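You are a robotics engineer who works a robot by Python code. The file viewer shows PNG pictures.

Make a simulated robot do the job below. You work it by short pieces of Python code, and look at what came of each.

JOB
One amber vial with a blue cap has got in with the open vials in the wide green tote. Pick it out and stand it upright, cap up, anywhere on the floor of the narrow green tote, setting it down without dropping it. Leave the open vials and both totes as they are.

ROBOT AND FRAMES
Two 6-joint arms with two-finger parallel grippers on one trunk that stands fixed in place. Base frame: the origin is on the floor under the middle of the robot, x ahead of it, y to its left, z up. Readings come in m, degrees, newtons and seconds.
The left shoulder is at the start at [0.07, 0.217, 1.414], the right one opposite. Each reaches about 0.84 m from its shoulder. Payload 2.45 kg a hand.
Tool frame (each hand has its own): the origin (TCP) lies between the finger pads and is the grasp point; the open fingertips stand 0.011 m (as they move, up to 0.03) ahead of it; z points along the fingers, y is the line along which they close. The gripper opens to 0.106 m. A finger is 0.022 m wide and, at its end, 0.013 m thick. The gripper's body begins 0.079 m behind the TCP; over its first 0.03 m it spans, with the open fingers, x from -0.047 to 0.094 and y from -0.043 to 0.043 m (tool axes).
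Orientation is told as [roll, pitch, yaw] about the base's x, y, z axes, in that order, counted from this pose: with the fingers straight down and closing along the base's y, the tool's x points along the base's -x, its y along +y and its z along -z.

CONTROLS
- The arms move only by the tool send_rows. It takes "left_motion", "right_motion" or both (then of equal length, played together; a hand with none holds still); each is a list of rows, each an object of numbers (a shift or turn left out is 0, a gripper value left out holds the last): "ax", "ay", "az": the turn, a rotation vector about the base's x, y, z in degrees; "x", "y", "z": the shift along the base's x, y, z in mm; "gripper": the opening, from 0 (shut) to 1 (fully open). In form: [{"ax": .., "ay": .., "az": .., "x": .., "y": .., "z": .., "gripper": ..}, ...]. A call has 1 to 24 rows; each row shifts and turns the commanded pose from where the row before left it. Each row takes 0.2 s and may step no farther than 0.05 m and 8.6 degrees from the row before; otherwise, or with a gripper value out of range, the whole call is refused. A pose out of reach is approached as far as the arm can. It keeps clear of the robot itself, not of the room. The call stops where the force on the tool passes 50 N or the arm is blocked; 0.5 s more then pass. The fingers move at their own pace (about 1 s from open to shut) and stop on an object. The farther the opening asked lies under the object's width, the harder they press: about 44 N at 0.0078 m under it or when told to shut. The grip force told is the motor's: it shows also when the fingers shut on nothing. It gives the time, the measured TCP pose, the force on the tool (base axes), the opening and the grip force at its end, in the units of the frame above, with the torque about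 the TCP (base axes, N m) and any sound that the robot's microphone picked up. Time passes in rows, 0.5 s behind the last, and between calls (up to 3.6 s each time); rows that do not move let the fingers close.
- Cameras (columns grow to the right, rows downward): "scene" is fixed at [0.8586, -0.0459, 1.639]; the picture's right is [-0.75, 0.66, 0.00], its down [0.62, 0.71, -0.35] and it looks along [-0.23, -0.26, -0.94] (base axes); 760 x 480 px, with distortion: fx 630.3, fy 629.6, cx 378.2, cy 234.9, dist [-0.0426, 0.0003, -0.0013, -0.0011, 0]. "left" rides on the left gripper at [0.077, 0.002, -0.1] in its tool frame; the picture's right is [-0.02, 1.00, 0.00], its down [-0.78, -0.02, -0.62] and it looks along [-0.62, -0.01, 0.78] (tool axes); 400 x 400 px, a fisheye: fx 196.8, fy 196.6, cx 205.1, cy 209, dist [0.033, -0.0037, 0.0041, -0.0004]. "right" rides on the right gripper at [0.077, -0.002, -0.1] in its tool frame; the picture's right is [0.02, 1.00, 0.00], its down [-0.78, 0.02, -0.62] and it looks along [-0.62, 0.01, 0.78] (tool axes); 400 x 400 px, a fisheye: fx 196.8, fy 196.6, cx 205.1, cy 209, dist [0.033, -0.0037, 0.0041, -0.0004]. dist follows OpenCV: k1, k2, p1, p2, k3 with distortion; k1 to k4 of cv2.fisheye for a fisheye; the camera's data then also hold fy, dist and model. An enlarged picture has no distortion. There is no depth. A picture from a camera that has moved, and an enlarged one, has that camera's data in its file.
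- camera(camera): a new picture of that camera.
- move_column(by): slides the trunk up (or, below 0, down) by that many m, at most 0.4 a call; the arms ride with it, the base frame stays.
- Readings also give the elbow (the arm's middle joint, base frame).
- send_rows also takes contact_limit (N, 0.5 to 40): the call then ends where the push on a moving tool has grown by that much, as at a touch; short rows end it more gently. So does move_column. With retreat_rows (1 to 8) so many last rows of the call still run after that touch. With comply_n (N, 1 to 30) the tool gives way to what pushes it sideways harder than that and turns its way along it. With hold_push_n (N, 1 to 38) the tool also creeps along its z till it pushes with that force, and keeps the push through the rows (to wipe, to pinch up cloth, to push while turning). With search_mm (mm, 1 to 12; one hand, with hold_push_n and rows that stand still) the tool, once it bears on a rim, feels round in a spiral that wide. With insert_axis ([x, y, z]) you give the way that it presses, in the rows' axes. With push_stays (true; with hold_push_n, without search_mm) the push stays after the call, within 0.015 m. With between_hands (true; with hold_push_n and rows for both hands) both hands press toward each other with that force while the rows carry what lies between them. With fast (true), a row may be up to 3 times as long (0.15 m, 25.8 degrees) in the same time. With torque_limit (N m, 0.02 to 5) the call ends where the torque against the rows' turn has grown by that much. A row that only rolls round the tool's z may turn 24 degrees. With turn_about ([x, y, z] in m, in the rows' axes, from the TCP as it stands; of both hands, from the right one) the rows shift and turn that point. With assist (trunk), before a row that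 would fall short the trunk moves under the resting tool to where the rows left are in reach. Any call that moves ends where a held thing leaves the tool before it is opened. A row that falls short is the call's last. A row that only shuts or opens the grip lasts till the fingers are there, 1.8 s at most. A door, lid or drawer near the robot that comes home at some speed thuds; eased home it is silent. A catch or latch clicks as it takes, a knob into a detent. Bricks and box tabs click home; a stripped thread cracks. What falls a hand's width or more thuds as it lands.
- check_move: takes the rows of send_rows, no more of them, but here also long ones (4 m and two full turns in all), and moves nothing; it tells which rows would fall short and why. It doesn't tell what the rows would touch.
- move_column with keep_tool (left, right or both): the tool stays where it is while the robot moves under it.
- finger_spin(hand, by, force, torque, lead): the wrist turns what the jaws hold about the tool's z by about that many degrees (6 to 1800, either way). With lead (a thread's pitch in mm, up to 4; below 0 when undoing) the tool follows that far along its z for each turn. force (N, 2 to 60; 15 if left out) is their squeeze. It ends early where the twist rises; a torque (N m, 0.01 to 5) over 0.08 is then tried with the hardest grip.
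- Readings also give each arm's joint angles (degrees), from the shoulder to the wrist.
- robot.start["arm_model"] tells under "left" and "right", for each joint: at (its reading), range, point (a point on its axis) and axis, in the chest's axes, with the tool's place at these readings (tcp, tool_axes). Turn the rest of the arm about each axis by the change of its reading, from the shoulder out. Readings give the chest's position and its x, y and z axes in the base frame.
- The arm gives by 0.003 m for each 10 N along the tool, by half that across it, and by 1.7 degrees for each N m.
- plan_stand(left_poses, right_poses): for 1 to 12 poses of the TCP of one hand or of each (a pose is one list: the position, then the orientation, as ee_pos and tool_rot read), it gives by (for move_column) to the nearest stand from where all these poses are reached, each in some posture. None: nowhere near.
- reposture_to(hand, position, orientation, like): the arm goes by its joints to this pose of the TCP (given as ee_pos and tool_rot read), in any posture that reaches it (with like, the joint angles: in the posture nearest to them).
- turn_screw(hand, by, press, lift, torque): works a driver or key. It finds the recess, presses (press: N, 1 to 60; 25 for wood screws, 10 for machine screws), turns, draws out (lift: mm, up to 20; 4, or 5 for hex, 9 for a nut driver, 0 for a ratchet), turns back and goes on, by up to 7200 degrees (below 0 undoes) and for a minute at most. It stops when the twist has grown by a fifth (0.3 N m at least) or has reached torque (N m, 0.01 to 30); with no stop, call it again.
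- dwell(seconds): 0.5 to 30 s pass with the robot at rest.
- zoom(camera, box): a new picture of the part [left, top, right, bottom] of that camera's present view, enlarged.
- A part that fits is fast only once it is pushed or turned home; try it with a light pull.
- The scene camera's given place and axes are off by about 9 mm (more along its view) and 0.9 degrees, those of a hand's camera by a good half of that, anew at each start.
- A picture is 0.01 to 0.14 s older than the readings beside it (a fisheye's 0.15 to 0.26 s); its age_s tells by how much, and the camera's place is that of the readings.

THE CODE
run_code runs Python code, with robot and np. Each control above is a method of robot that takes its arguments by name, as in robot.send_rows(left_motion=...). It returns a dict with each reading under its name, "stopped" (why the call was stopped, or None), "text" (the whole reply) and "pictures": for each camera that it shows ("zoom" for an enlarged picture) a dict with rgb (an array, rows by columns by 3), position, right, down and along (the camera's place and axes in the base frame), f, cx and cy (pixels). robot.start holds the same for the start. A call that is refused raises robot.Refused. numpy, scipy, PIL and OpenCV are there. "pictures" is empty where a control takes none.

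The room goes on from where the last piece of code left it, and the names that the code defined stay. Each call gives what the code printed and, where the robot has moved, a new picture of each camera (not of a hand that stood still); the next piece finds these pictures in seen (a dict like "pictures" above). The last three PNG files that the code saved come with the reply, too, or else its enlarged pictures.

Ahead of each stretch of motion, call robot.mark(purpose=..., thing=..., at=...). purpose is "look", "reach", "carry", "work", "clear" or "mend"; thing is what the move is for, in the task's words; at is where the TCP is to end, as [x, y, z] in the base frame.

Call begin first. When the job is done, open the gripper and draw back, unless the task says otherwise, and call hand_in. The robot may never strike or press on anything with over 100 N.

Request:
begin()

```text
The code runs in /workdir/runs/start0.
t: 0.0
left_ee_pos: [0.6039, 0.0278, 0.947]
left_tool_rot: [0.0, 0.1, 0.0]
left_wrist_force: [0.0, 0.2, 0.2]
left_wrist_torque: [0.03, 0.03, -0.01]
left_gripper_width: 0.1062
left_gripper_force: 0.1
left_joint angles: [49.7, -18.2, 0.0, 27.8, -11.9, -79.1, 16.4]
left_elbow: [0.3028, 0.1225, 1.2545]
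right_ee_pos: [0.2169, -0.2106, 0.7591]
right_tool_rot: [0.1, 0.2, 0.1]
right_wrist_force: [-0.1, -0.2, 0.2]
right_wrist_torque: [-0.04, 0.0, 0.01]
right_gripper_width: 0.106
right_gripper_force: 0.1
right_joint angles: [-31.8, -1.2, 0.0, 95.6, -1.2, -63.8, -0.1]
right_elbow: [-0.0588, -0.2113, 1.1441]
trunk travel left (down, up): [-0.887, 0.053]
chest position: [0.0036, -0.0004, 1.4138]
chest axes: [[1.0, -0.0002, -0.0022], [0.0002, 1.0, 0.0006], [0.0022, -0.0006, 1.0]]
at 0 s; pictures: scene, right, left
```

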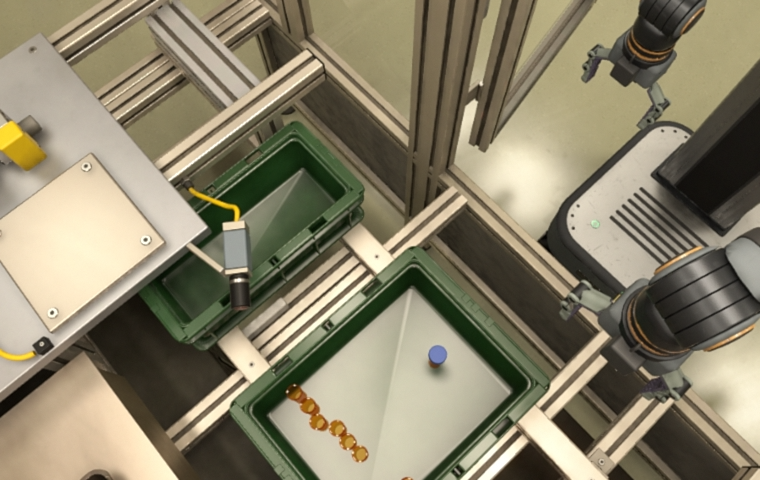

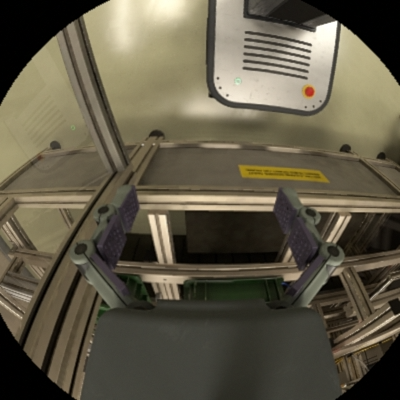

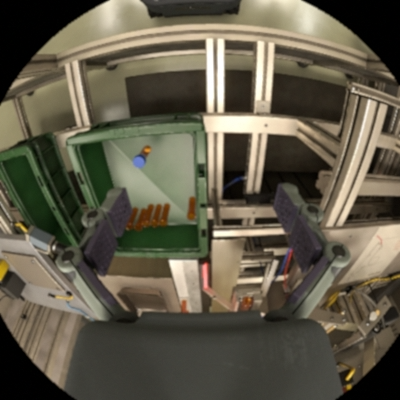

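```python
from PIL import Image
import cv2
st=robot.start
print(st.keys())
for k,p in st['pictures'].items():
    print(k,{a:(b if a!='rgb' else b.shape) for a,b in p.items()})
print(st['arm_model'])
def save(p,name,s=1):
    im=Image.fromarray(np.asarray(p['rgb']).astype(np.uint8))
    if s!=1: im=im.resize((int(im.width*s),int(im.height*s)),Image.LANCZOS)
    im.save(name)
save(st['pictures']['scene'],'s.png',2)
save(st['pictures']['left'],'l.png',3)
save(st['pictures']['right'],'r.png',3)
```

```text
dict_keys(['stopped', 'text', 't', 'left_ee_pos', 'left_tool_rot', 'left_wrist_force', 'left_wrist_torque', 'left_gripper_width', 'left_gripper_force', 'left_joint angles', 'left_elbow', 'right_ee_pos', 'right_tool_rot', 'right_wrist_force', 'right_wrist_torque', 'right_gripper_width', 'right_gripper_force', 'right_joint angles', 'right_elbow', 'trunk travel left (down, up)', 'chest position', 'chest axes', 'pictures', 'arm_model'])
scene {'position': array([ 0.8586, -0.0459,  1.639 ]), 'right': array([-0.7521,  0.659 ,  0.    ]), 'down': array([ 0.6179,  0.7052, -0.3476]), 'along': array([-0.2291, -0.2615, -0.9376]), 'f': 630.3, 'cx': 378.2, 'cy': 234.9, 'fy': 629.6, 'dist': array([-0.0426,  0.0003, -0.0013, -0.0011,  0.    ]), 'model': 'radial', 'age_s': 0.089, 'rgb': (480, 760, 3)}
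right {'position': array([ 0.1401, -0.2131,  0.8599]), 'right': array([-0.0211,  0.9998, -0.0014]), 'down': array([0.7844, 0.0175, 0.62  ]), 'along': array([ 0.6199,  0.012 , -0.7846]), 'f': 196.8, 'cx': 205.1, 'cy': 209.0, 'fy': 196.6, 'dist': array([ 0.033 , -0.0037,  0.0041, -0.0004]), 'model': 'fisheye', 'age_s': 0.163, 'rgb': (400, 400, 3)}
left {'position': array([0.5272, 0.0298, 1.0461]), 'right': array([0.021 , 0.9998, 0.    ]), 'down': array([ 0.7836, -0.0165,  0.621 ]), 'along': array([ 0.6209, -0.013 , -0.7837]), 'f': 196.8, 'cx': 205.1, 'cy': 209.0, 'fy': 196.6, 'dist': array([ 0.033 , -0.0037,  0.0041, -0.0004]), 'model': 'fisheye', 'age_s': 0.201, 'rgb': (400, 400, 3)}
{'left': {'at': [49.75, -18.24, 0.0, 27.77, -11.9, -79.15, 16.4], 'range': [[-66.0, 170.0], [-23.0, 147.0], [0.0, 0.0], [2.0, 144.0], [-164.0, 164.0], [-115.0, 55.0], [-172.0, 172.0]], 'point': [[0.0669, 0.1485, 0.0005], [0.0669, 0.2175, 0.0005], [0.1317, 0.1896, -0.0542], [0.3021, 0.1243, -0.159], [0.3925, 0.0914, -0.2066], [0.5992, 0.0306, -0.2472], [0.5994, 0.0306, -0.3022]], 'axis': [[0.0, -1.0, 0.0006], [0.6445, 0.0005, 0.7646], [0.0, 0.0, 0.0], [-0.2393, -0.9496, 0.2023], [-0.9428, 0.2771, 0.1852], [-0.282, -0.9594, -0.0003], [-0.003, 0.0006, 1.0]], 'slides': [False, False, False, False, False, False, False], 'tcp': [0.5998, 0.0305, -0.4642], 'tool_axes': [[-1.0, -0.0003, -0.003], [-0.0003, 1.0, -0.0006], [0.003, -0.0006, -1.0]]}, 'right': {'at': [-31.76, -1.25, 0.0, 95.63, -1.18, -63.8, -0.12], 'range': [[-66.0, 170.0], [-23.0, 147.0], [0.0, 0.0], [2.0, 144.0], [-164.0, 164.0], [-115.0, 55.0], [-172.0, 172.0]], 'point': [[0.0669, -0.1468, 0.0007], [0.0669, -0.2158, 0.0007], [0.0201, -0.2139, -0.0753], [-0.0639, -0.2095, -0.2681], [0.0158, -0.2091, -0.3399], [0.2128, -0.2096, -0.4361],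 [0.213, -0.2097, -0.4911]], 'axis': [[0.0, -1.0, 0.0006], [-0.8514, 0.0003, 0.5245], [0.0, 0.0, 0.0], [-0.0114, -0.9998, -0.0179], [0.8988, -0.0024, -0.4384], [-0.0024, -1.0, 0.0006], [0.0034, -0.0006, -1.0]], 'slides': [False, False, False, False, False, False, False], 'tcp': [0.2136, -0.2098, -0.6531], 'tool_axes': [[-1.0, 0.0003, -0.0034], [0.0003, 1.0, -0.0006], [0.0034, -0.0006, -1.0]]}}
at 0 s; pictures: s.png, l.png, r.png
```

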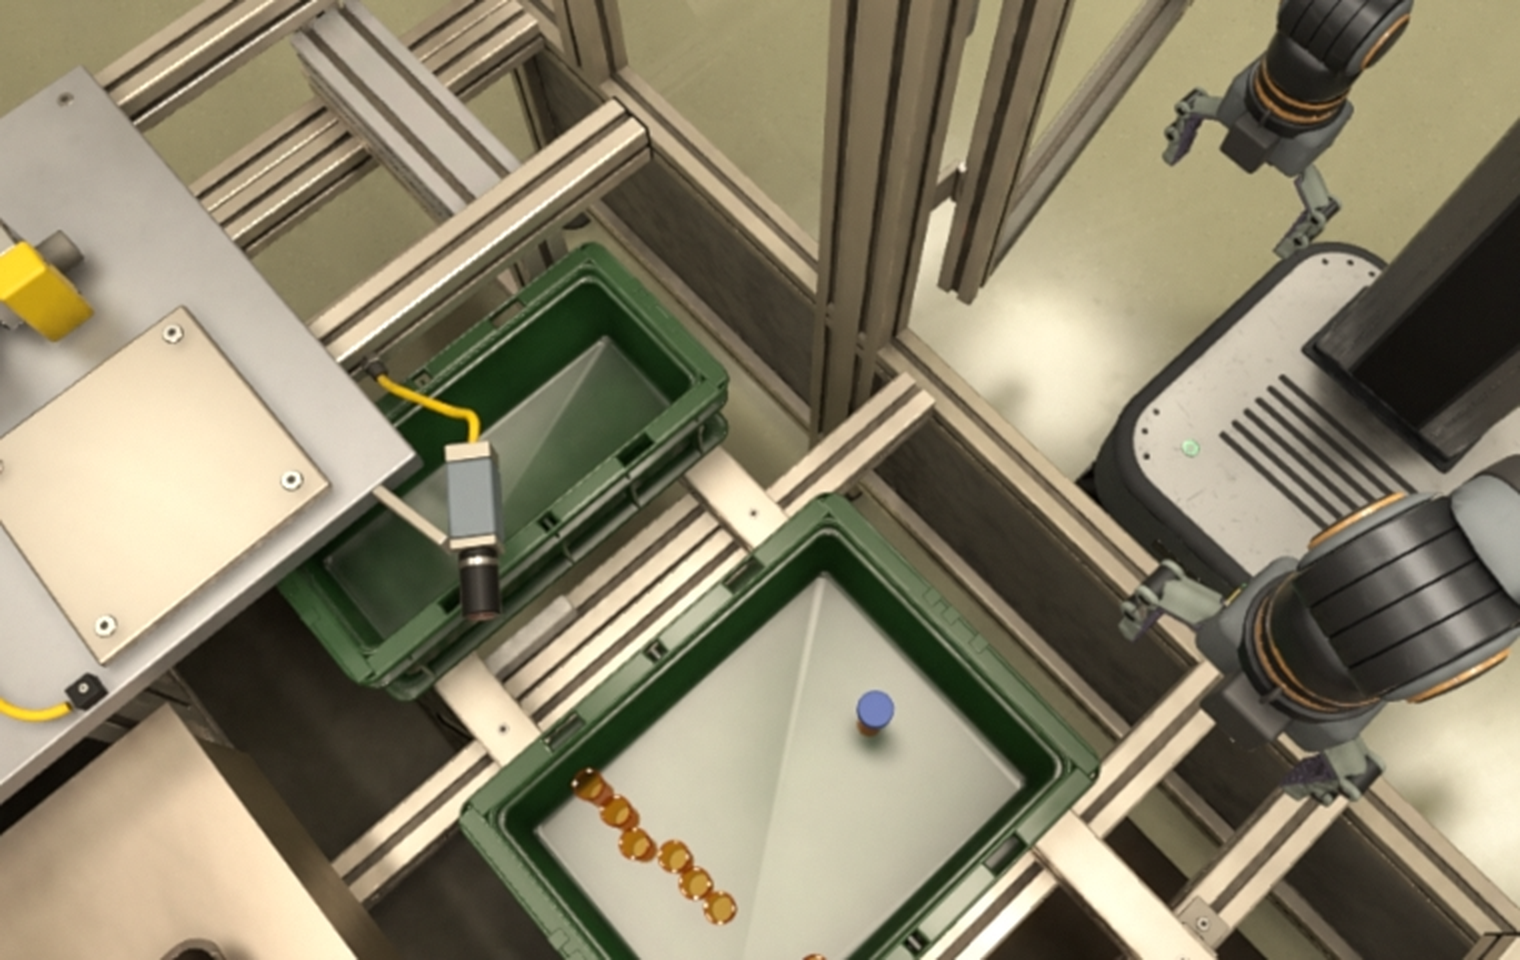

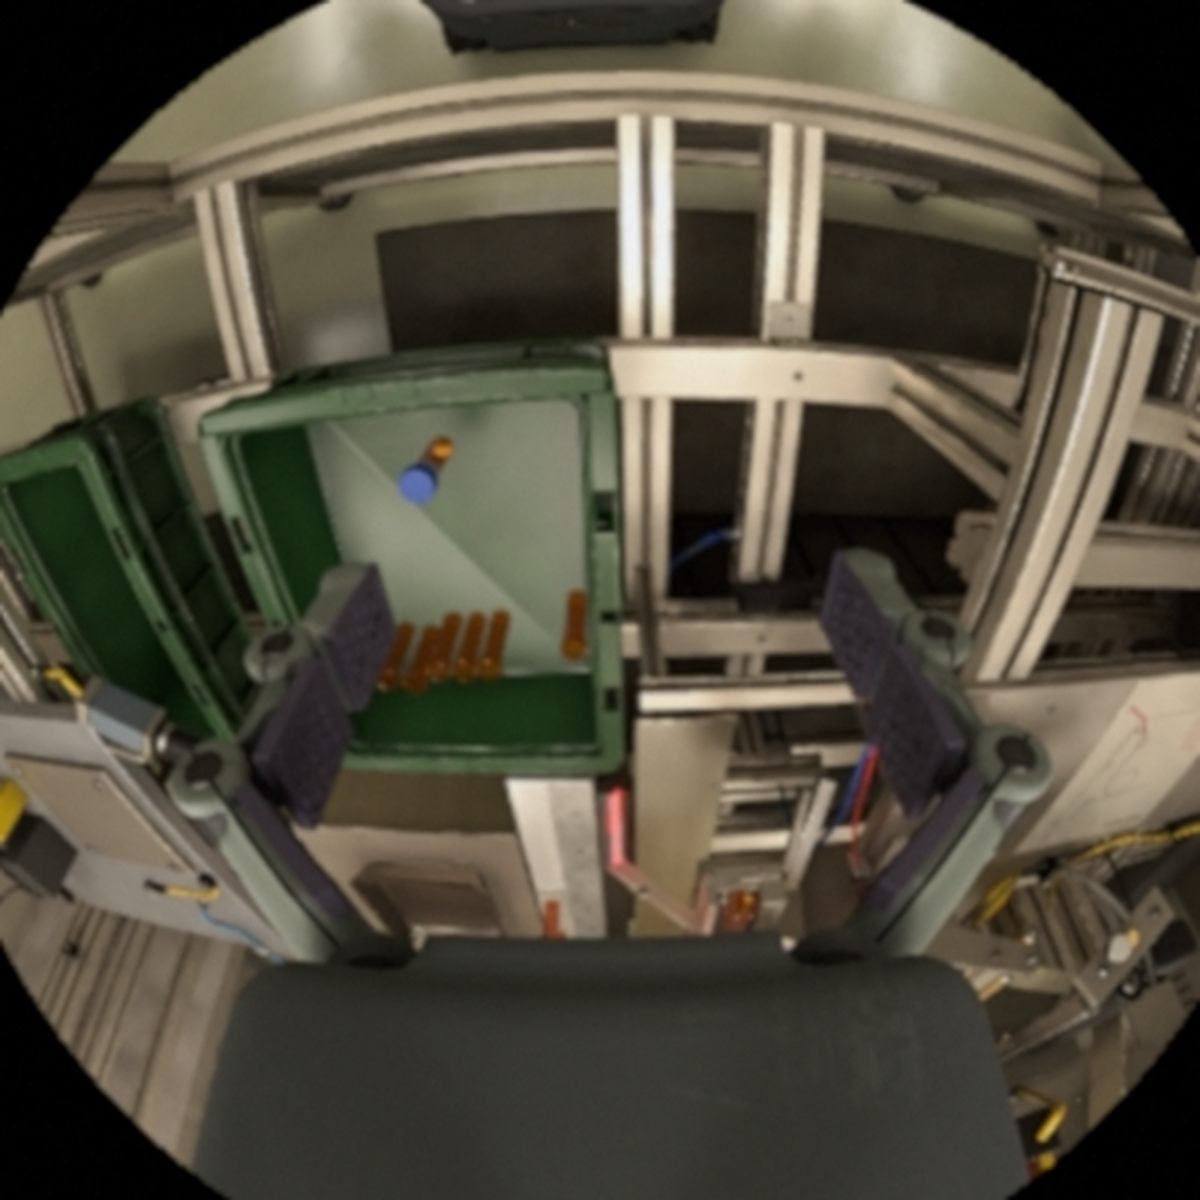

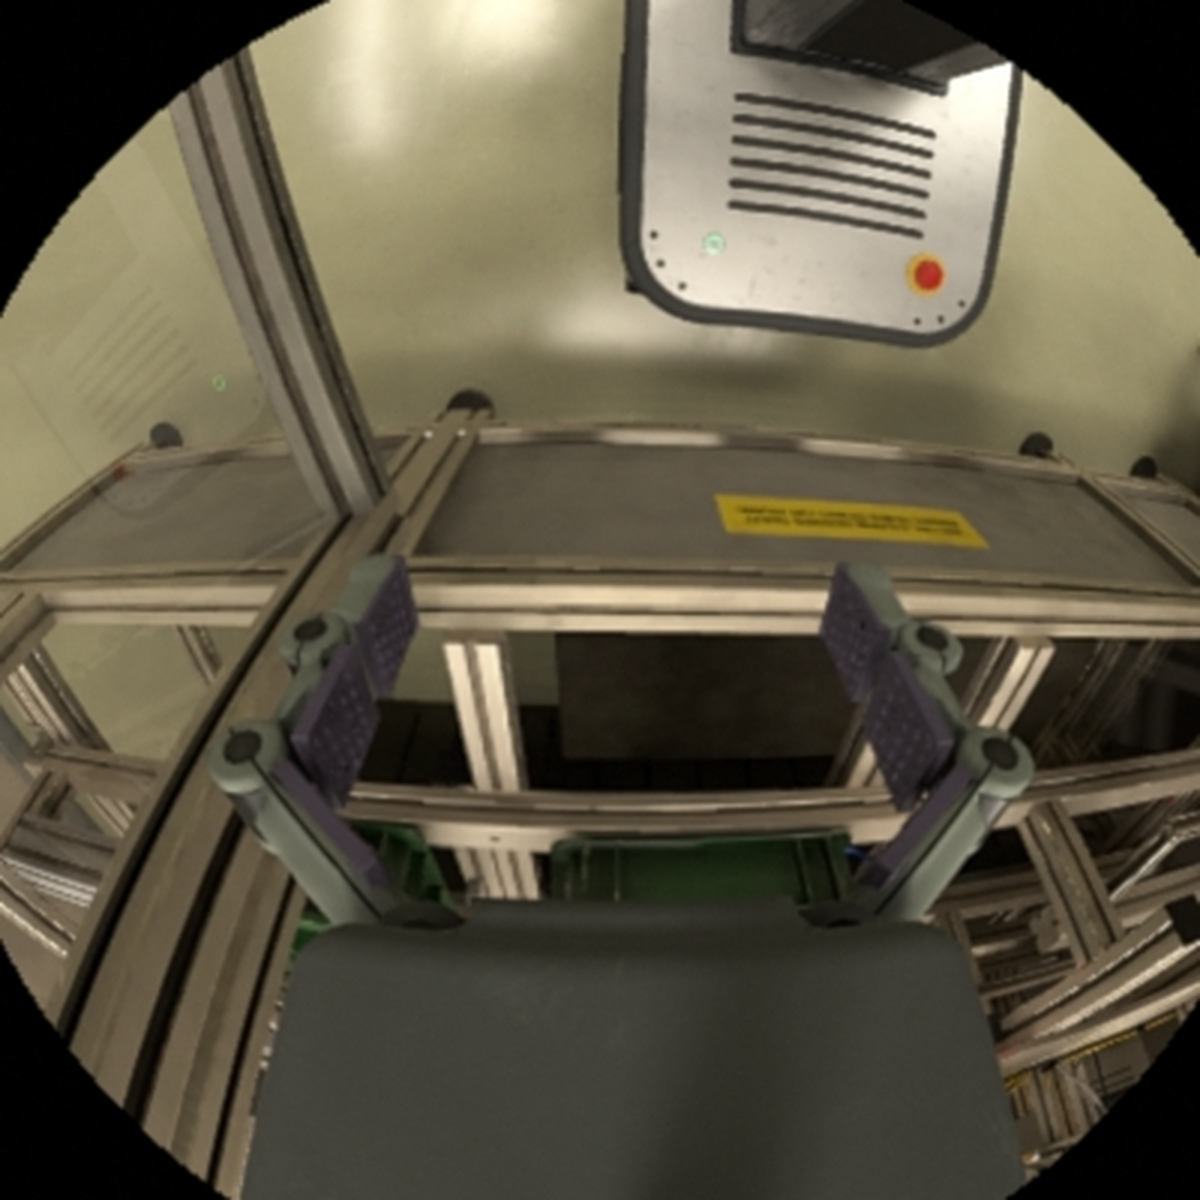

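```python
Z={}
def zm(cam,box,name):
    r=robot.zoom(camera=cam,box=box); p=r['pictures']['zoom']; Z[name]=p; save(p,name+'.png')
    print(name,{a:(b if a!='rgb' else b.shape) for a,b in p.items()})
    return p
zm('scene',[220,230,560,480],'sw')
zm('scene',[120,100,390,370],'sn')
zm('left',[50,100,220,270],'lw')
```

```text
sw {'position': array([ 0.8586, -0.0459,  1.639 ]), 'right': array([-0.7521,  0.659 ,  0.    ]), 'down': array([ 0.6179,  0.7052, -0.3476]), 'along': array([-0.2291, -0.2615, -0.9376]), 'f': 1191.2, 'cx': 356.7, 'cy': 9.2, 'age_s': 0.089, 'rgb': (479, 760, 3)}
sn {'position': array([ 0.8586, -0.0459,  1.639 ]), 'right': array([-0.7521,  0.659 ,  0.    ]), 'down': array([ 0.6179,  0.7052, -0.3476]), 'along': array([-0.2291, -0.2615, -0.9376]), 'f': 1107.7, 'cx': 598.3, 'cy': 238.8, 'age_s': 0.089, 'rgb': (479, 760, 3)}
lw {'position': array([0.5272, 0.0298, 1.0461]), 'right': array([0.021 , 0.9998, 0.    ]), 'down': array([ 0.7836, -0.0165,  0.621 ]), 'along': array([ 0.6209, -0.013 , -0.7837]), 'f': 334.4, 'cx': 371.8, 'cy': 263.8, 'age_s': 0.201, 'rgb': (400, 400, 3)}
at 0 s; pictures: sw.png, sn.png, lw.png
```

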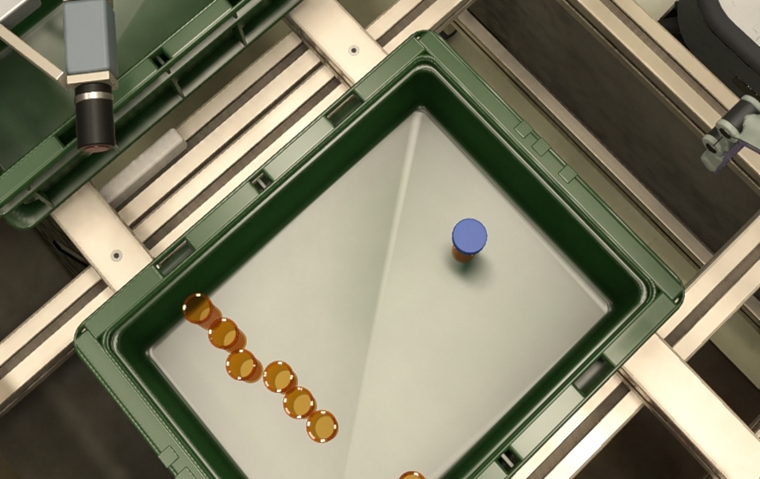

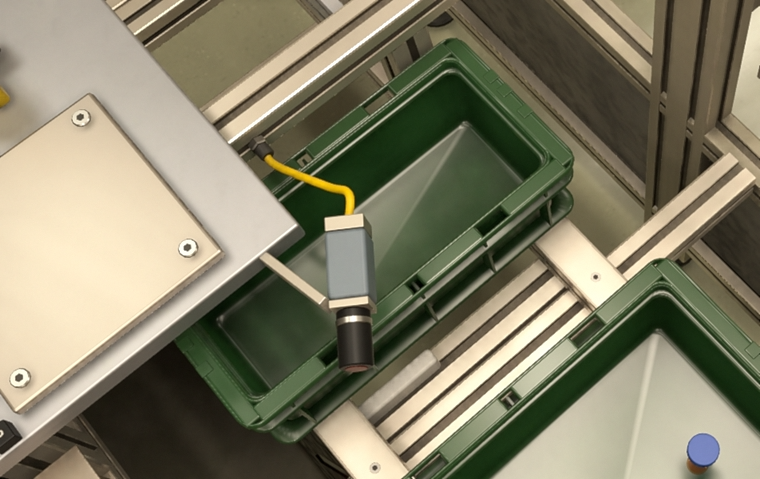

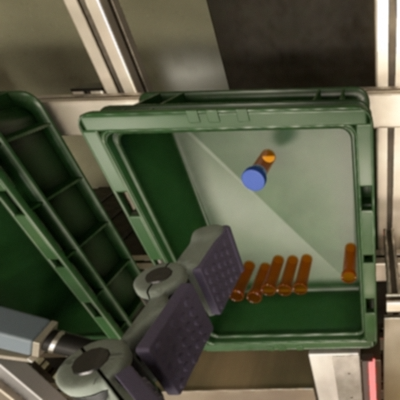

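```python
def ray(p,u,v):
    f=p['f'];fy=p.get('fy',f)
    K=np.array([[f,0,p['cx']],[0,fy,p['cy']],[0,0,1.]])
    pt=np.array([[[u,v]]],float)
    m=p.get('model')
    if m=='fisheye':
        xd=(u-p['cx'])/f; yd=(v-p['cy'])/fy; td=np.hypot(xd,yd); k=p['dist']; t=td
        for i in range(30): t=td/(1+k[0]*t**2+k[1]*t**4+k[2]*t**6+k[3]*t**8)
        s=np.sin(t)/max(td,1e-9); d=np.array([xd*s,yd*s,np.cos(t)])
    elif m=='radial':
        x,y=cv2.undistortPoints(pt,K,np.array(p['dist']))[0,0]; d=np.array([x,y,1])
    else: d=np.array([(u-p['cx'])/f,(v-p['cy'])/fy,1])
    d=d[0]*p['right']+d[1]*p['down']+d[2]*p['along']
    return np.array(p['position']),d/np.linalg.norm(d)
def proj(p,X):
    d=np.array(X)-p['position']; c=np.array([d@p['right'],d@p['down'],d@p['along']])
    f=p['f'];fy=p.get('fy',f);m=p.get('model')
    if m=='fisheye':
        r=np.hypot(c[0],c[1]);t=np.arctan2(r,c[2]);k=p['dist'];td=t*(1+k[0]*t**2+k[1]*t**4+k[2]*t**6+k[3]*t**8)
        return np.array([p['cx']+f*td*c[0]/r,p['cy']+fy*td*c[1]/r])
    if m=='radial':
        K=np.array([[f,0,p['cx']],[0,fy,p['cy']],[0,0,1.]])
        return cv2.projectPoints(c.reshape(1,1,3),np.zeros(3),np.zeros(3),K,np.array(p['dist']))[0][0,0]
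    return np.array([p['cx']+f*c[0]/c[2],p['cy']+fy*c[1]/c[2]])
def tri(*obs):
    A=np.zeros((3,3));b=np.zeros(3);R=[ray(*o) for o in obs]
    for o,d in R:
        M=np.eye(3)-np.outer(d,d);A+=M;b+=M@o
    X=np.linalg.solve(A,b)
    return X.round(4),[round(float(np.linalg.norm(np.cross(X-o,d))),4) for o,d in R]
def onz(p,u,v,z):
    o,d=ray(p,u,v);return (o+d*(z-o[2])/d[2]).round(4)
S=st['pictures']['scene'];L=st['pictures']['left'];Rr=st['pictures']['right']
print('cap',tri((Z['sw'],469.5,235.5),(Z['lw'],253.5,179)))
print('wide rim near -y',tri((Z['sw'],422,33),(Z['lw'],81,116)))
print('wide rim near +y',tri((Z['sw'],683,293),(Z['lw'],368,104)))
print('open vial last of row',tri((Z['sw'],322,427),(Z['lw'],299.5,289)))
print('lens',tri((S,240,306),(L,170/3,745/3)))
zm('left',[0,110,110,270],'ln')
zm('left',[110,125,170,185],'lv')
zm('scene',[400,325,480,385],'sv')
save(Z['ln'],'ln.png',2.5);save(Z['lv'],'lv.png',2)
```

```text
cap (array([ 0.6851, -0.1079,  0.688 ]), [0.0003, 0.0003])
wide rim near -y (array([ 0.607 , -0.2519,  0.7087]), [0.003, 0.003])
wide rim near +y (array([0.6006, 0.0284, 0.727 ]), [0.0035, 0.0035])
open vial last of row (array([ 0.8658, -0.0807,  0.678 ]), [0.0048, 0.0048])
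lens (array([ 0.855 , -0.3403,  0.7899]), [0.0136, 0.0136])
ln {'position': array([0.5272, 0.0298, 1.0461]), 'right': array([0.021 , 0.9998, 0.    ]), 'down': array([ 0.7836, -0.0165,  0.621 ]), 'along': array([ 0.6209, -0.013 , -0.7837]), 'f': 291.1, 'cx': 540.5, 'cy': 255.5, 'age_s': 0.201, 'rgb': (400, 400, 3)}
lv {'position': array([0.5272, 0.0298, 1.0461]), 'right': array([0.021 , 0.9998, 0.    ]), 'down': array([ 0.7836, -0.0165,  0.621 ]), 'along': array([ 0.6209, -0.013 , -0.7837]), 'f': 1071.3, 'cx': 593.3, 'cy': 528.7, 'age_s': 0.201, 'rgb': (400, 400, 3)}
sv {'position': array([ 0.8586, -0.0459,  1.639 ]), 'right': array([-0.7521,  0.659 ,  0.    ]), 'down': array([ 0.6179,  0.7052, -0.3476]), 'along': array([-0.2291, -0.2615, -0.9376]), 'f': 4974.6, 'cx': -110.1, 'cy': -712.9, 'age_s': 0.089, 'rgb': (479, 760, 3)}
at 0 s; pictures: sv.png, ln.png, lv.png
```

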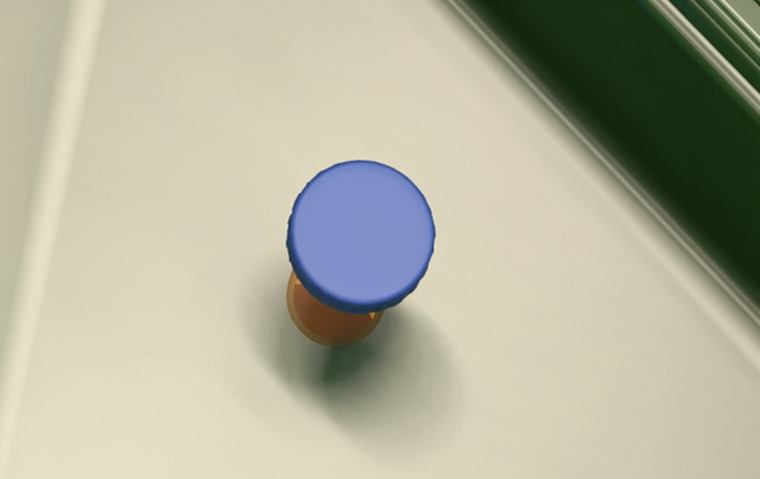

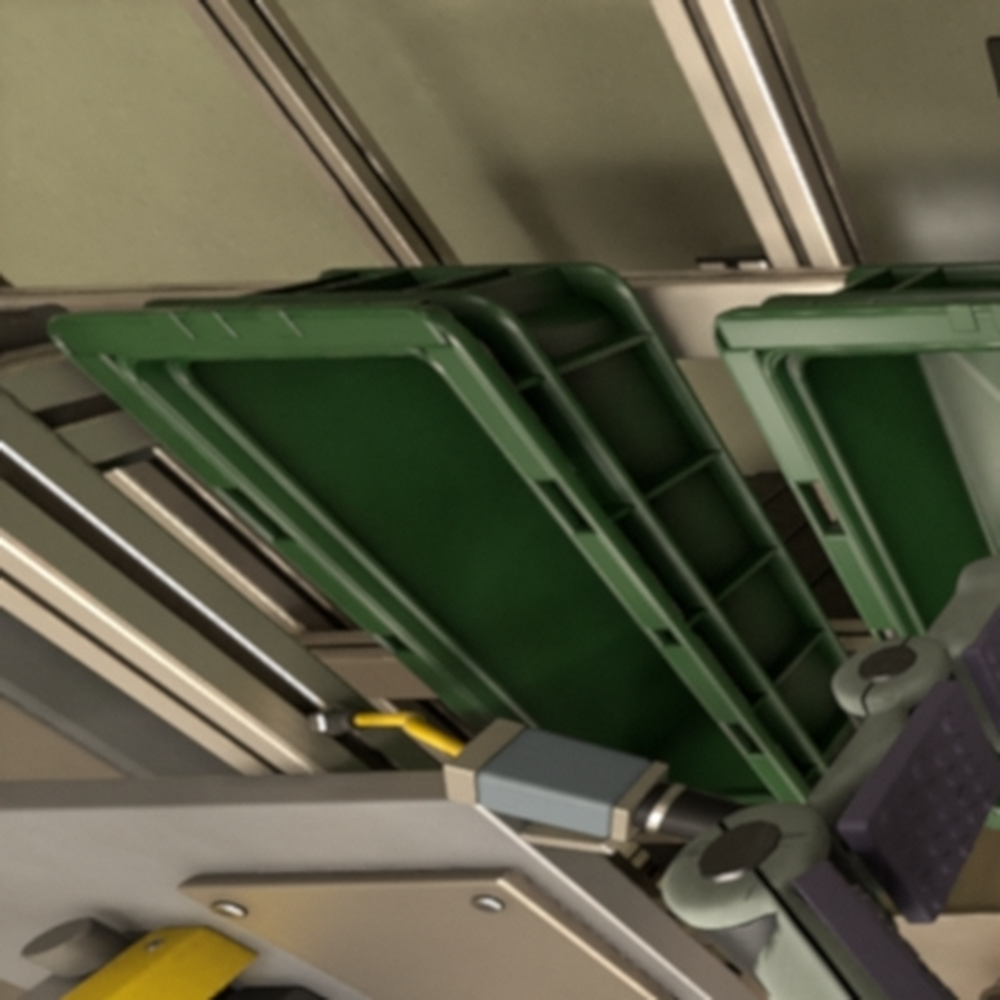

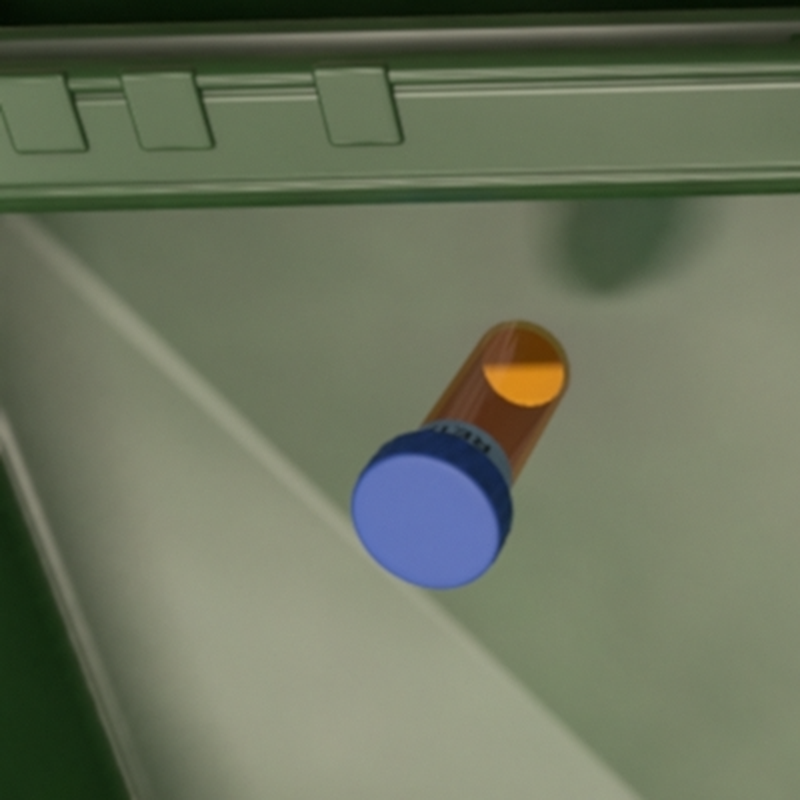

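```python
cap,_=tri((Z['sv'],362,232),(Z['lv'],427/2,521/2));print('cap',cap,_)
bot,_=tri((Z['sv'],335,297),(Z['lv'],525/2,364/2));print('bot',bot,_)
def depth(p,X): return (np.array(X)-p['position'])@p['along']
print('cap dia',147/Z['sv']['f']*depth(Z['sv'],cap),'body',96/Z['sv']['f']*depth(Z['sv'],bot))
for z in [0.6,0.61,0.62]: print(z,onz(Z['lv'],525/2,364/2,z))
ln=Z['ln'];sn=Z['sn']
for n,a,b in [('narrow near -y',(452,40),(52,320)),('narrow near +y',(574,160),(440,310)),('slot +y near',(491,219),(567,507)),('slot -y near',(381,100),(256,514)),('slot mid +y',(416,285),(667,637)),('slot mid -y',(305,160),(393,642)),
  ('plate corner',(303,231),(465,800)),('bolt',(188,247),(488,903)),('bolt2',(81,118),(230,908)),('cable end',(259,147),(323,722)),('cable cam',(349,214),(460,750)),('cam corner',(327,232),(478,775)),('ring',(354,318),(657,808)),('wide corner',(662,260),(718,320)),('wide slot',(586,330),(820,507))]:
    print(n,tri((sn,*a),(ln,b[0]/2.5,b[1]/2.5)))
zm('scene',[230,110,380,250],'sn2')
zm('scene',[540,250,700,410],'sl')
zm('scene',[560,10,700,140],'sr')
```

```text
cap [ 0.6854 -0.1076  0.6903] [0.0003, 0.0003]
bot [ 0.6848 -0.107   0.6171] [0.0011, 0.0011]
cap dia 0.02793418991074659 body 0.019566829960197804
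0.6 [ 0.6907 -0.1135  0.6   ]
0.61 [ 0.687  -0.1103  0.61  ]
0.62 [ 0.6833 -0.1071  0.62  ]
narrow near -y (array([ 0.6035, -0.5521,  0.7043]), [0.002, 0.002])
narrow near +y (array([ 0.6007, -0.3761,  0.7063]), [0.0047, 0.0047])
slot +y near (array([ 0.6952, -0.3794,  0.7121]), [0.0039, 0.0039])
slot -y near (array([ 0.6961, -0.5406,  0.7126]), [0.0026, 0.0026])
slot mid +y (array([ 0.7818, -0.3768,  0.7119]), [0.0009, 0.0009])
slot mid -y (array([ 0.7833, -0.5402,  0.7111]), [0.0002, 0.0002])
plate corner (array([ 0.827 , -0.4469,  0.7949]), [0.0025, 0.0025])
bolt (array([ 0.9066, -0.4894,  0.8056]), [0.0001, 0.0001])
bolt2 (array([ 0.9085, -0.6452,  0.8058]), [0.0011, 0.0011])
cable end (array([ 0.8085, -0.5562,  0.7524]), [0.0018, 0.0018])
cable cam (array([ 0.7925, -0.4333,  0.7899]), [0.0016, 0.0016])
cam corner (array([ 0.8131, -0.4351,  0.7897]), [0.0018, 0.0018])
ring (array([ 0.8419, -0.3605,  0.7892]), [0.0002, 0.0002])
wide corner (array([ 0.6064, -0.2491,  0.7139]), [0.0038, 0.0038])
wide slot (array([ 0.6976, -0.2458,  0.7148]), [0.0022, 0.0022])
sn2 {'position': array([ 0.8586, -0.0459,  1.639 ]), 'right': array([-0.7521,  0.659 ,  0.    ]), 'down': array([ 0.6179,  0.7052, -0.3476]), 'along': array([-0.2291, -0.2615, -0.9376]), 'f': 2147.8, 'cx': 629.9, 'cy': 427.1, 'age_s': 0.089, 'rgb': (479, 760, 3)}
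sl {'position': array([ 0.8586, -0.0459,  1.639 ]), 'right': array([-0.7521,  0.659 ,  0.    ]), 'down': array([ 0.6179,  0.7052, -0.3476]), 'along': array([-0.2291, -0.2615, -0.9376]), 'f': 1847.7, 'cx': -338.2, 'cy': -44.6, 'age_s': 0.089, 'rgb': (479, 760, 3)}
sr {'position': array([ 0.8586, -0.0459,  1.639 ]), 'right': array([-0.7521,  0.659 ,  0.    ]), 'down': array([ 0.6179,  0.7052, -0.3476]), 'along': array([-0.2291, -0.2615, -0.9376]), 'f': 2264.0, 'cx': -536.9, 'cy': 821.6, 'age_s': 0.089, 'rgb': (479, 760, 3)}
at 0 s; pictures: sn2.png, sl.png, sr.png
```

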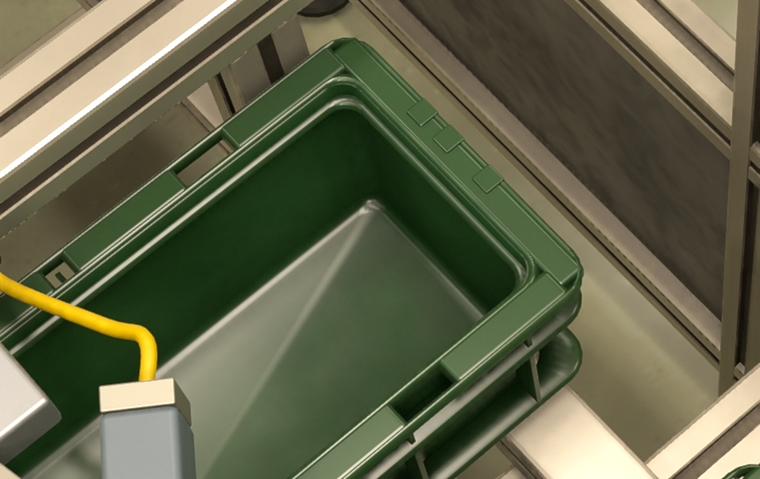

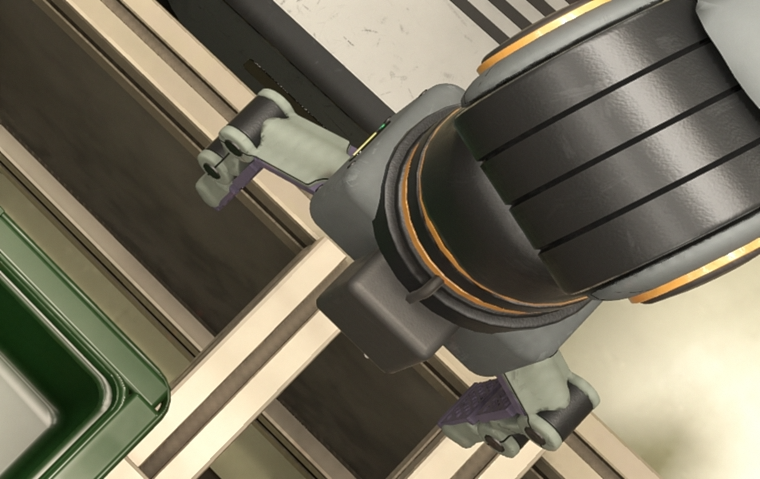

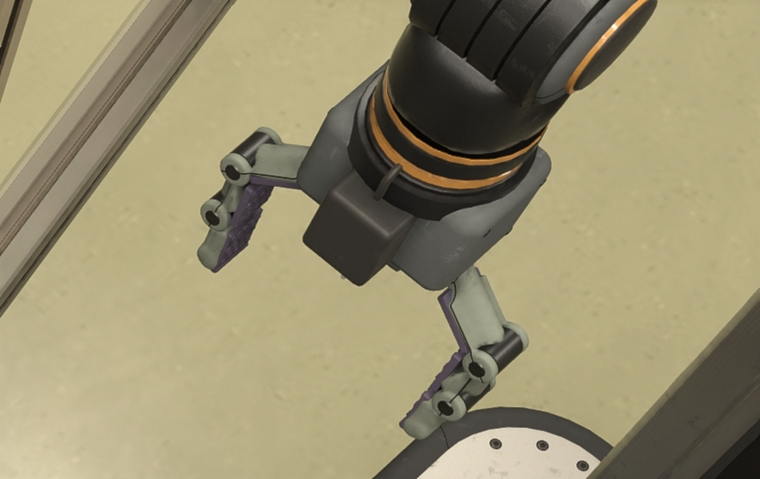

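```python
zm('scene',[370,0,620,250],'sp')
zm('right',[40,90,200,250],'rp')
zm('left',[0,20,110,130],'lp')
save(Z['sp'],'sp.png',2);save(Z['rp'],'rp.png',2.5);save(Z['lp'],'lp.png',2.5)
```

```text
sp {'position': array([ 0.8586, -0.0459,  1.639 ]), 'right': array([-0.7521,  0.659 ,  0.    ]), 'down': array([ 0.6179,  0.7052, -0.3476]), 'along': array([-0.2291, -0.2615, -0.9376]), 'f': 1192.4, 'cx': 155.9, 'cy': 449.8, 'age_s': 0.089, 'rgb': (479, 760, 3)}
rp {'position': array([ 0.1401, -0.2131,  0.8599]), 'right': array([-0.0211,  0.9998, -0.0014]), 'down': array([0.7844, 0.0175, 0.62  ]), 'along': array([ 0.6199,  0.012 , -0.7846]), 'f': 322.4, 'cx': 408.2, 'cy': 303.3, 'age_s': 0.163, 'rgb': (400, 400, 3)}
lp {'position': array([0.5272, 0.0298, 1.0461]), 'right': array([0.021 , 0.9998, 0.    ]), 'down': array([ 0.7836, -0.0165,  0.621 ]), 'along': array([ 0.6209, -0.013 , -0.7837]), 'f': 237.0, 'cx': 508.1, 'cy': 508.1, 'age_s': 0.201, 'rgb': (400, 400, 3)}
at 0 s; pictures: sp.png, rp.png, lp.png
```

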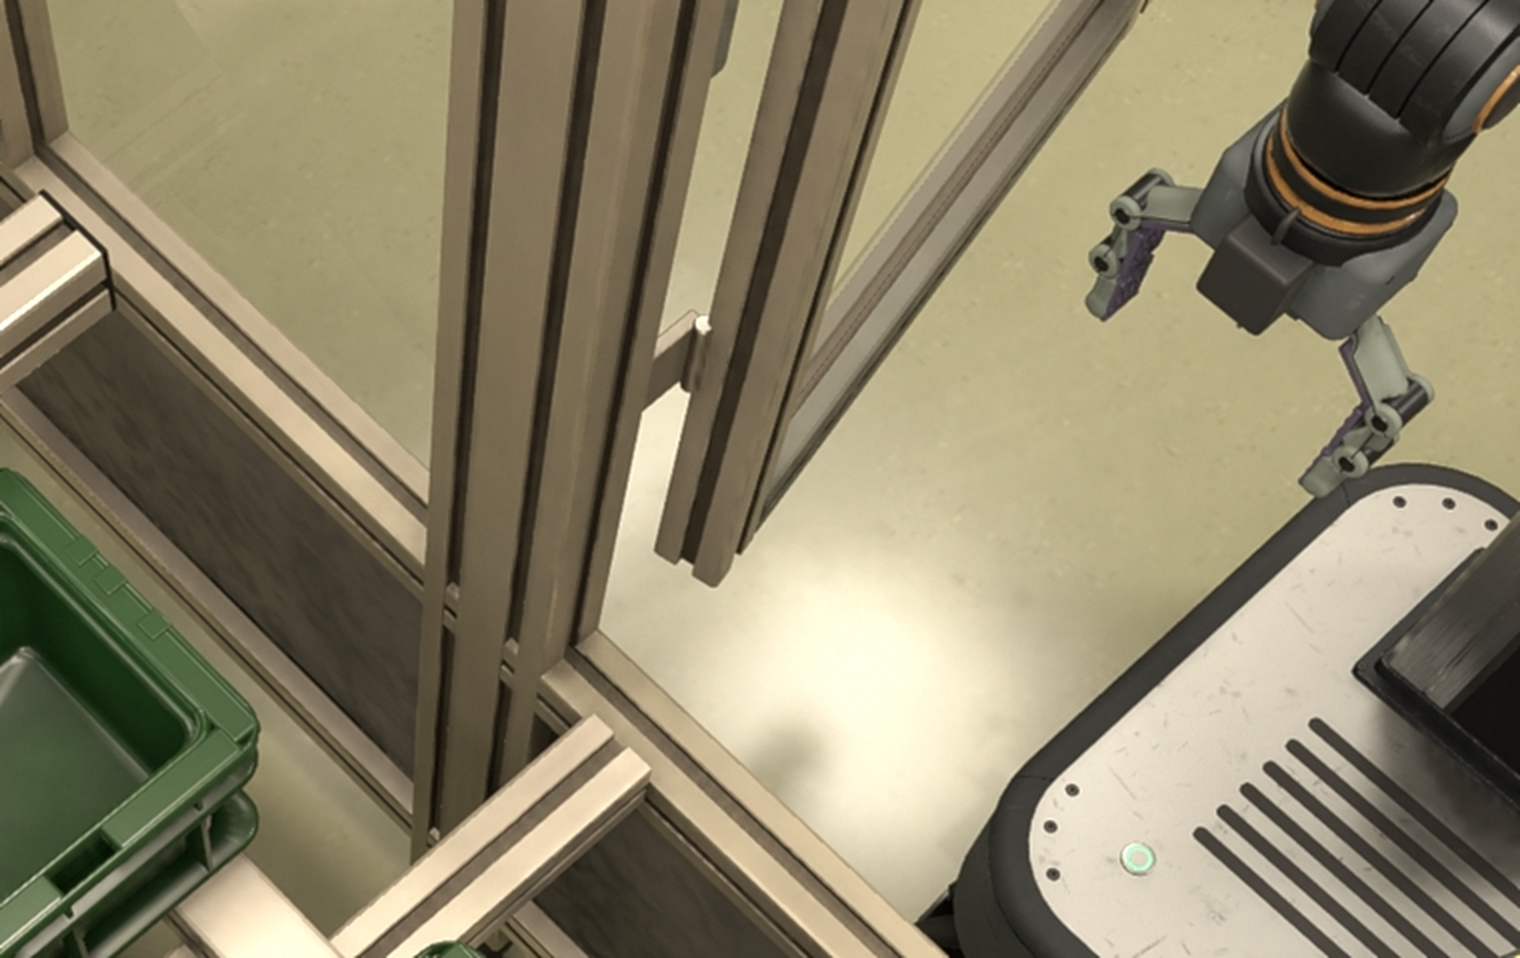

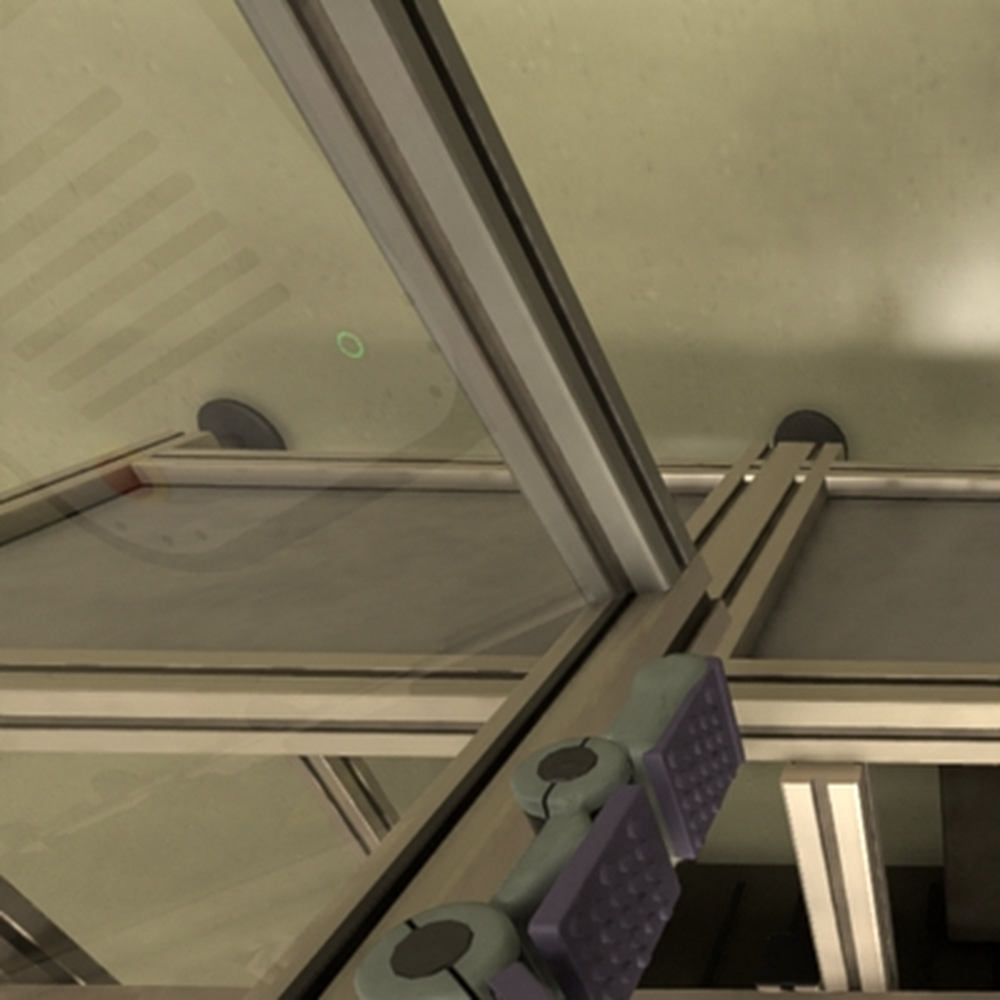

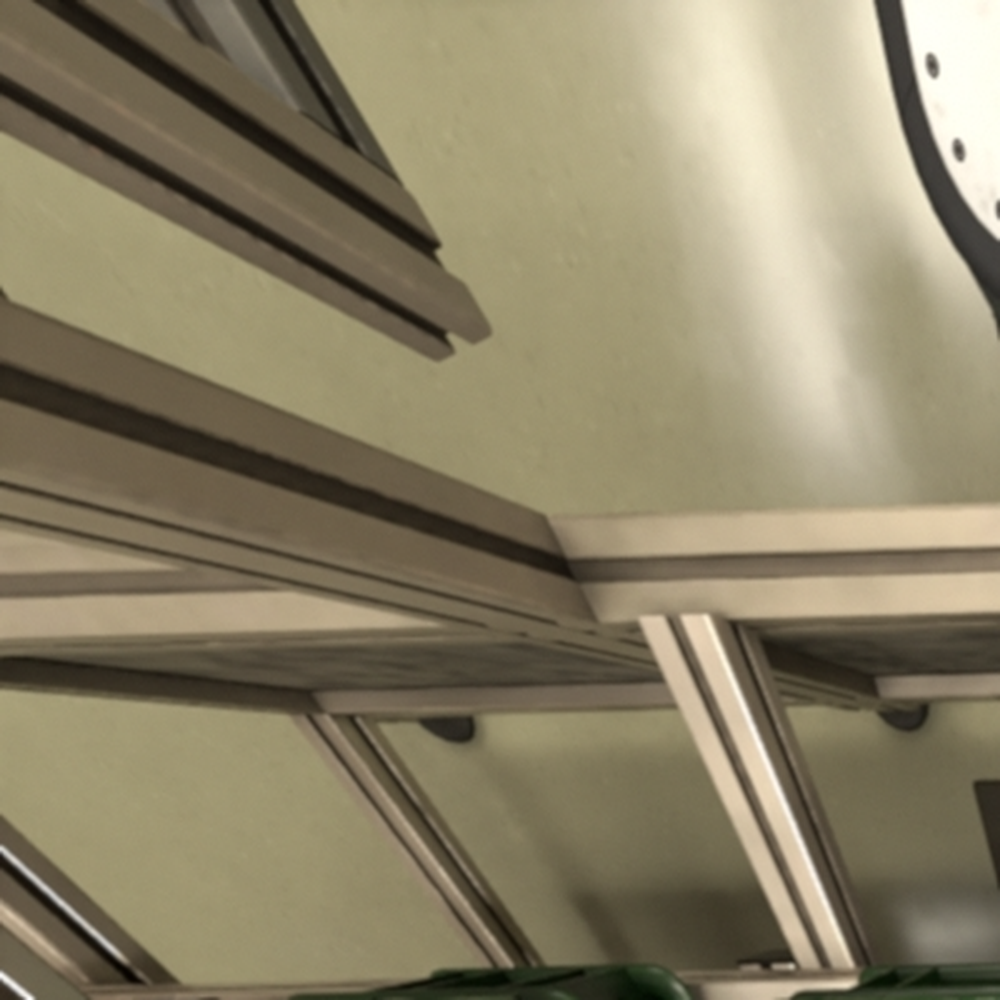

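```python
sp,lp,rp=Z['sp'],Z['lp'],Z['rp']
for n,a,b in [('post front +y',(597,630),(545,516)),('post back +y',(540,678),(598,622)),('door bottom',(714,587),(490,338)),('door bottom2',(657,553),(440,360)),('rail end',(597,714),(640,618)),('rail end2',(650,770),(712,614))]:
    print(n,tri((sp,a[0]/2,a[1]/2),(lp,b[0]/2.5,b[1]/2.5)))
print('led',tri((sp,1138/2,858/2),(Rr,714/3,243/3)))
print('door bottom',tri((sp,714/2,587/2),(rp,720/2.5,602/2.5)))
for z in [0.6,0.63]:
    print(z,onz(sp,425/2,567/2,z),onz(sp,1140/2,15/2,z),onz(sp,745/2,550/2,z))
# fingertips
for nm,P in [('sl',st['left_ee_pos']),('sr',st['right_ee_pos'])]:
    for s in (-1,1):
        for dx in (-0.011,0.011):
            print(nm,s,dx,proj(Z[nm],np.array(P)+[dx,s*0.053,-0.011]).round(1))
for hand in ['left','right']:
    for P in ([0.685,-0.107,0.68,0,0,0],[0.68,-0.44,0.68,0,0,0]):
        try:
            r=robot.plan_stand(**{hand+'_poses':[P]});print(hand,P,r['text'])
        except Exception as e: print(e)
```

```text
post front +y (array([ 0.3921, -0.3625,  0.5443]), [0.0072, 0.0072])
post back +y (array([ 0.4321, -0.3615,  0.5453]), [0.0067, 0.0067])
door bottom (array([ 0.3404, -0.3362,  0.5594]), [0.0098, 0.0098])
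door bottom2 (array([ 0.343 , -0.3725,  0.5495]), [0.009, 0.009])
rail end (array([ 0.4339, -0.3218,  0.5663]), [0.0079, 0.0079])
rail end2 (array([ 0.4327, -0.284 ,  0.5614]), [0.0076, 0.0076])
led (array([ 0.147 , -0.1194,  0.3074]), [0.0092, 0.0092])
door bottom (array([ 0.3147, -0.3475,  0.5281]), [0.0007, 0.0007])
0.6 [ 0.4485 -0.4299  0.6   ] [-0.0658 -0.4239  0.6   ] [ 0.3239 -0.3332  0.6   ]
0.63 [ 0.4603 -0.4188  0.63  ] [-0.0391 -0.413   0.63  ] [ 0.3393 -0.3249  0.63  ]
sl -1 -0.011 [213.8 200.5]
sl -1 0.011 [174.6 237.6]
sl 1 -0.011 [424.  411.5]
sl 1 0.011 [384.8 451.7]
sr -1 -0.011 [218.1 284.5]
sr -1 0.011 [185.7 311.6]
sr 1 -0.011 [394.7 436.7]
sr 1 0.011 [362.3 465.3]
left [0.685, -0.107, 0.68, 0, 0, 0] by: None
left [0.68, -0.44, 0.68, 0, 0, 0] by: None
right [0.685, -0.107, 0.68, 0, 0, 0] by: None
right [0.68, -0.44, 0.68, 0, 0, 0] by: None
at 0 s; pictures: scene
```

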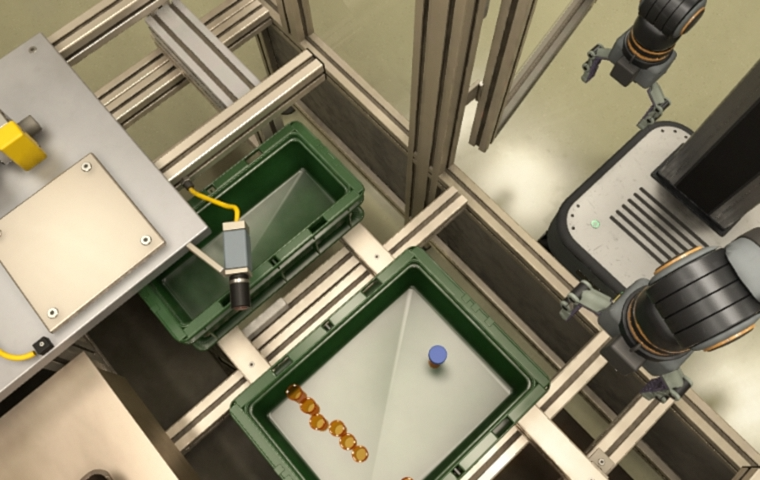

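```python
from PIL import ImageDraw
def zc(cam,u,v,h,name):
    W,H=(760,480) if cam=='scene' else (400,400)
    box=[max(0,int(u-h)),max(0,int(v-h)),min(W,int(u+h)),min(H,int(v+h))]
    p=robot.zoom(camera=cam,box=box)['pictures']['zoom'];p['cam']=cam;Z[name]=p;return p
def sheet(names,fn,cols=3):
    # each tile 480x480; the tile is registered in Z as name+'_t' with own intrinsics in SHEET coordinates
    rows=(len(names)+cols-1)//cols
    im=Image.new('RGB',(500*cols,500*rows))
    for i,n in enumerate(names):
        p=Z[n];a=Image.fromarray(np.asarray(p['rgb']).astype(np.uint8));w,h=a.size
        x0=(w-h)//2;a=a.crop((x0,0,x0+h,h));s=500/h;a=a.resize((500,500),Image.LANCZOS)
        ox,oy=500*(i%cols),500*(i//cols);im.paste(a,(ox,oy))
        q=dict(p);q['f']=p['f']*s;q['cx']=(p['cx']-x0+.5)*s-.5+ox;q['cy']=(p['cy']+.5)*s-.5+oy;Z[n+'_t']=q
        ImageDraw.Draw(im).text((ox+4,oy+4),n,fill=(255,0,0))
    im.save(fn)
zc('scene',575,300,24,'a1');zc('scene',666,388,26,'a2');zc('scene',596,62,24,'a3');zc('scene',653,108,24,'a4')
zc('scene',595,215,35,'a5');zc('scene',601,455,22,'a6')
sheet(['a1','a2','a3','a4','a5','a6'],'A.png')
zc('left',98,232,50,'b1');zc('left',310,228,50,'b2');zc('right',108,228,50,'b3');zc('right',308,230,50,'b4')
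zc('right',232,82,25,'b5');zc('left',263,112,25,'b6')
sheet(['b1','b2','b3','b4','b5','b6'],'B.png')
```

```text
at 0 s; pictures: A.png, B.png
```

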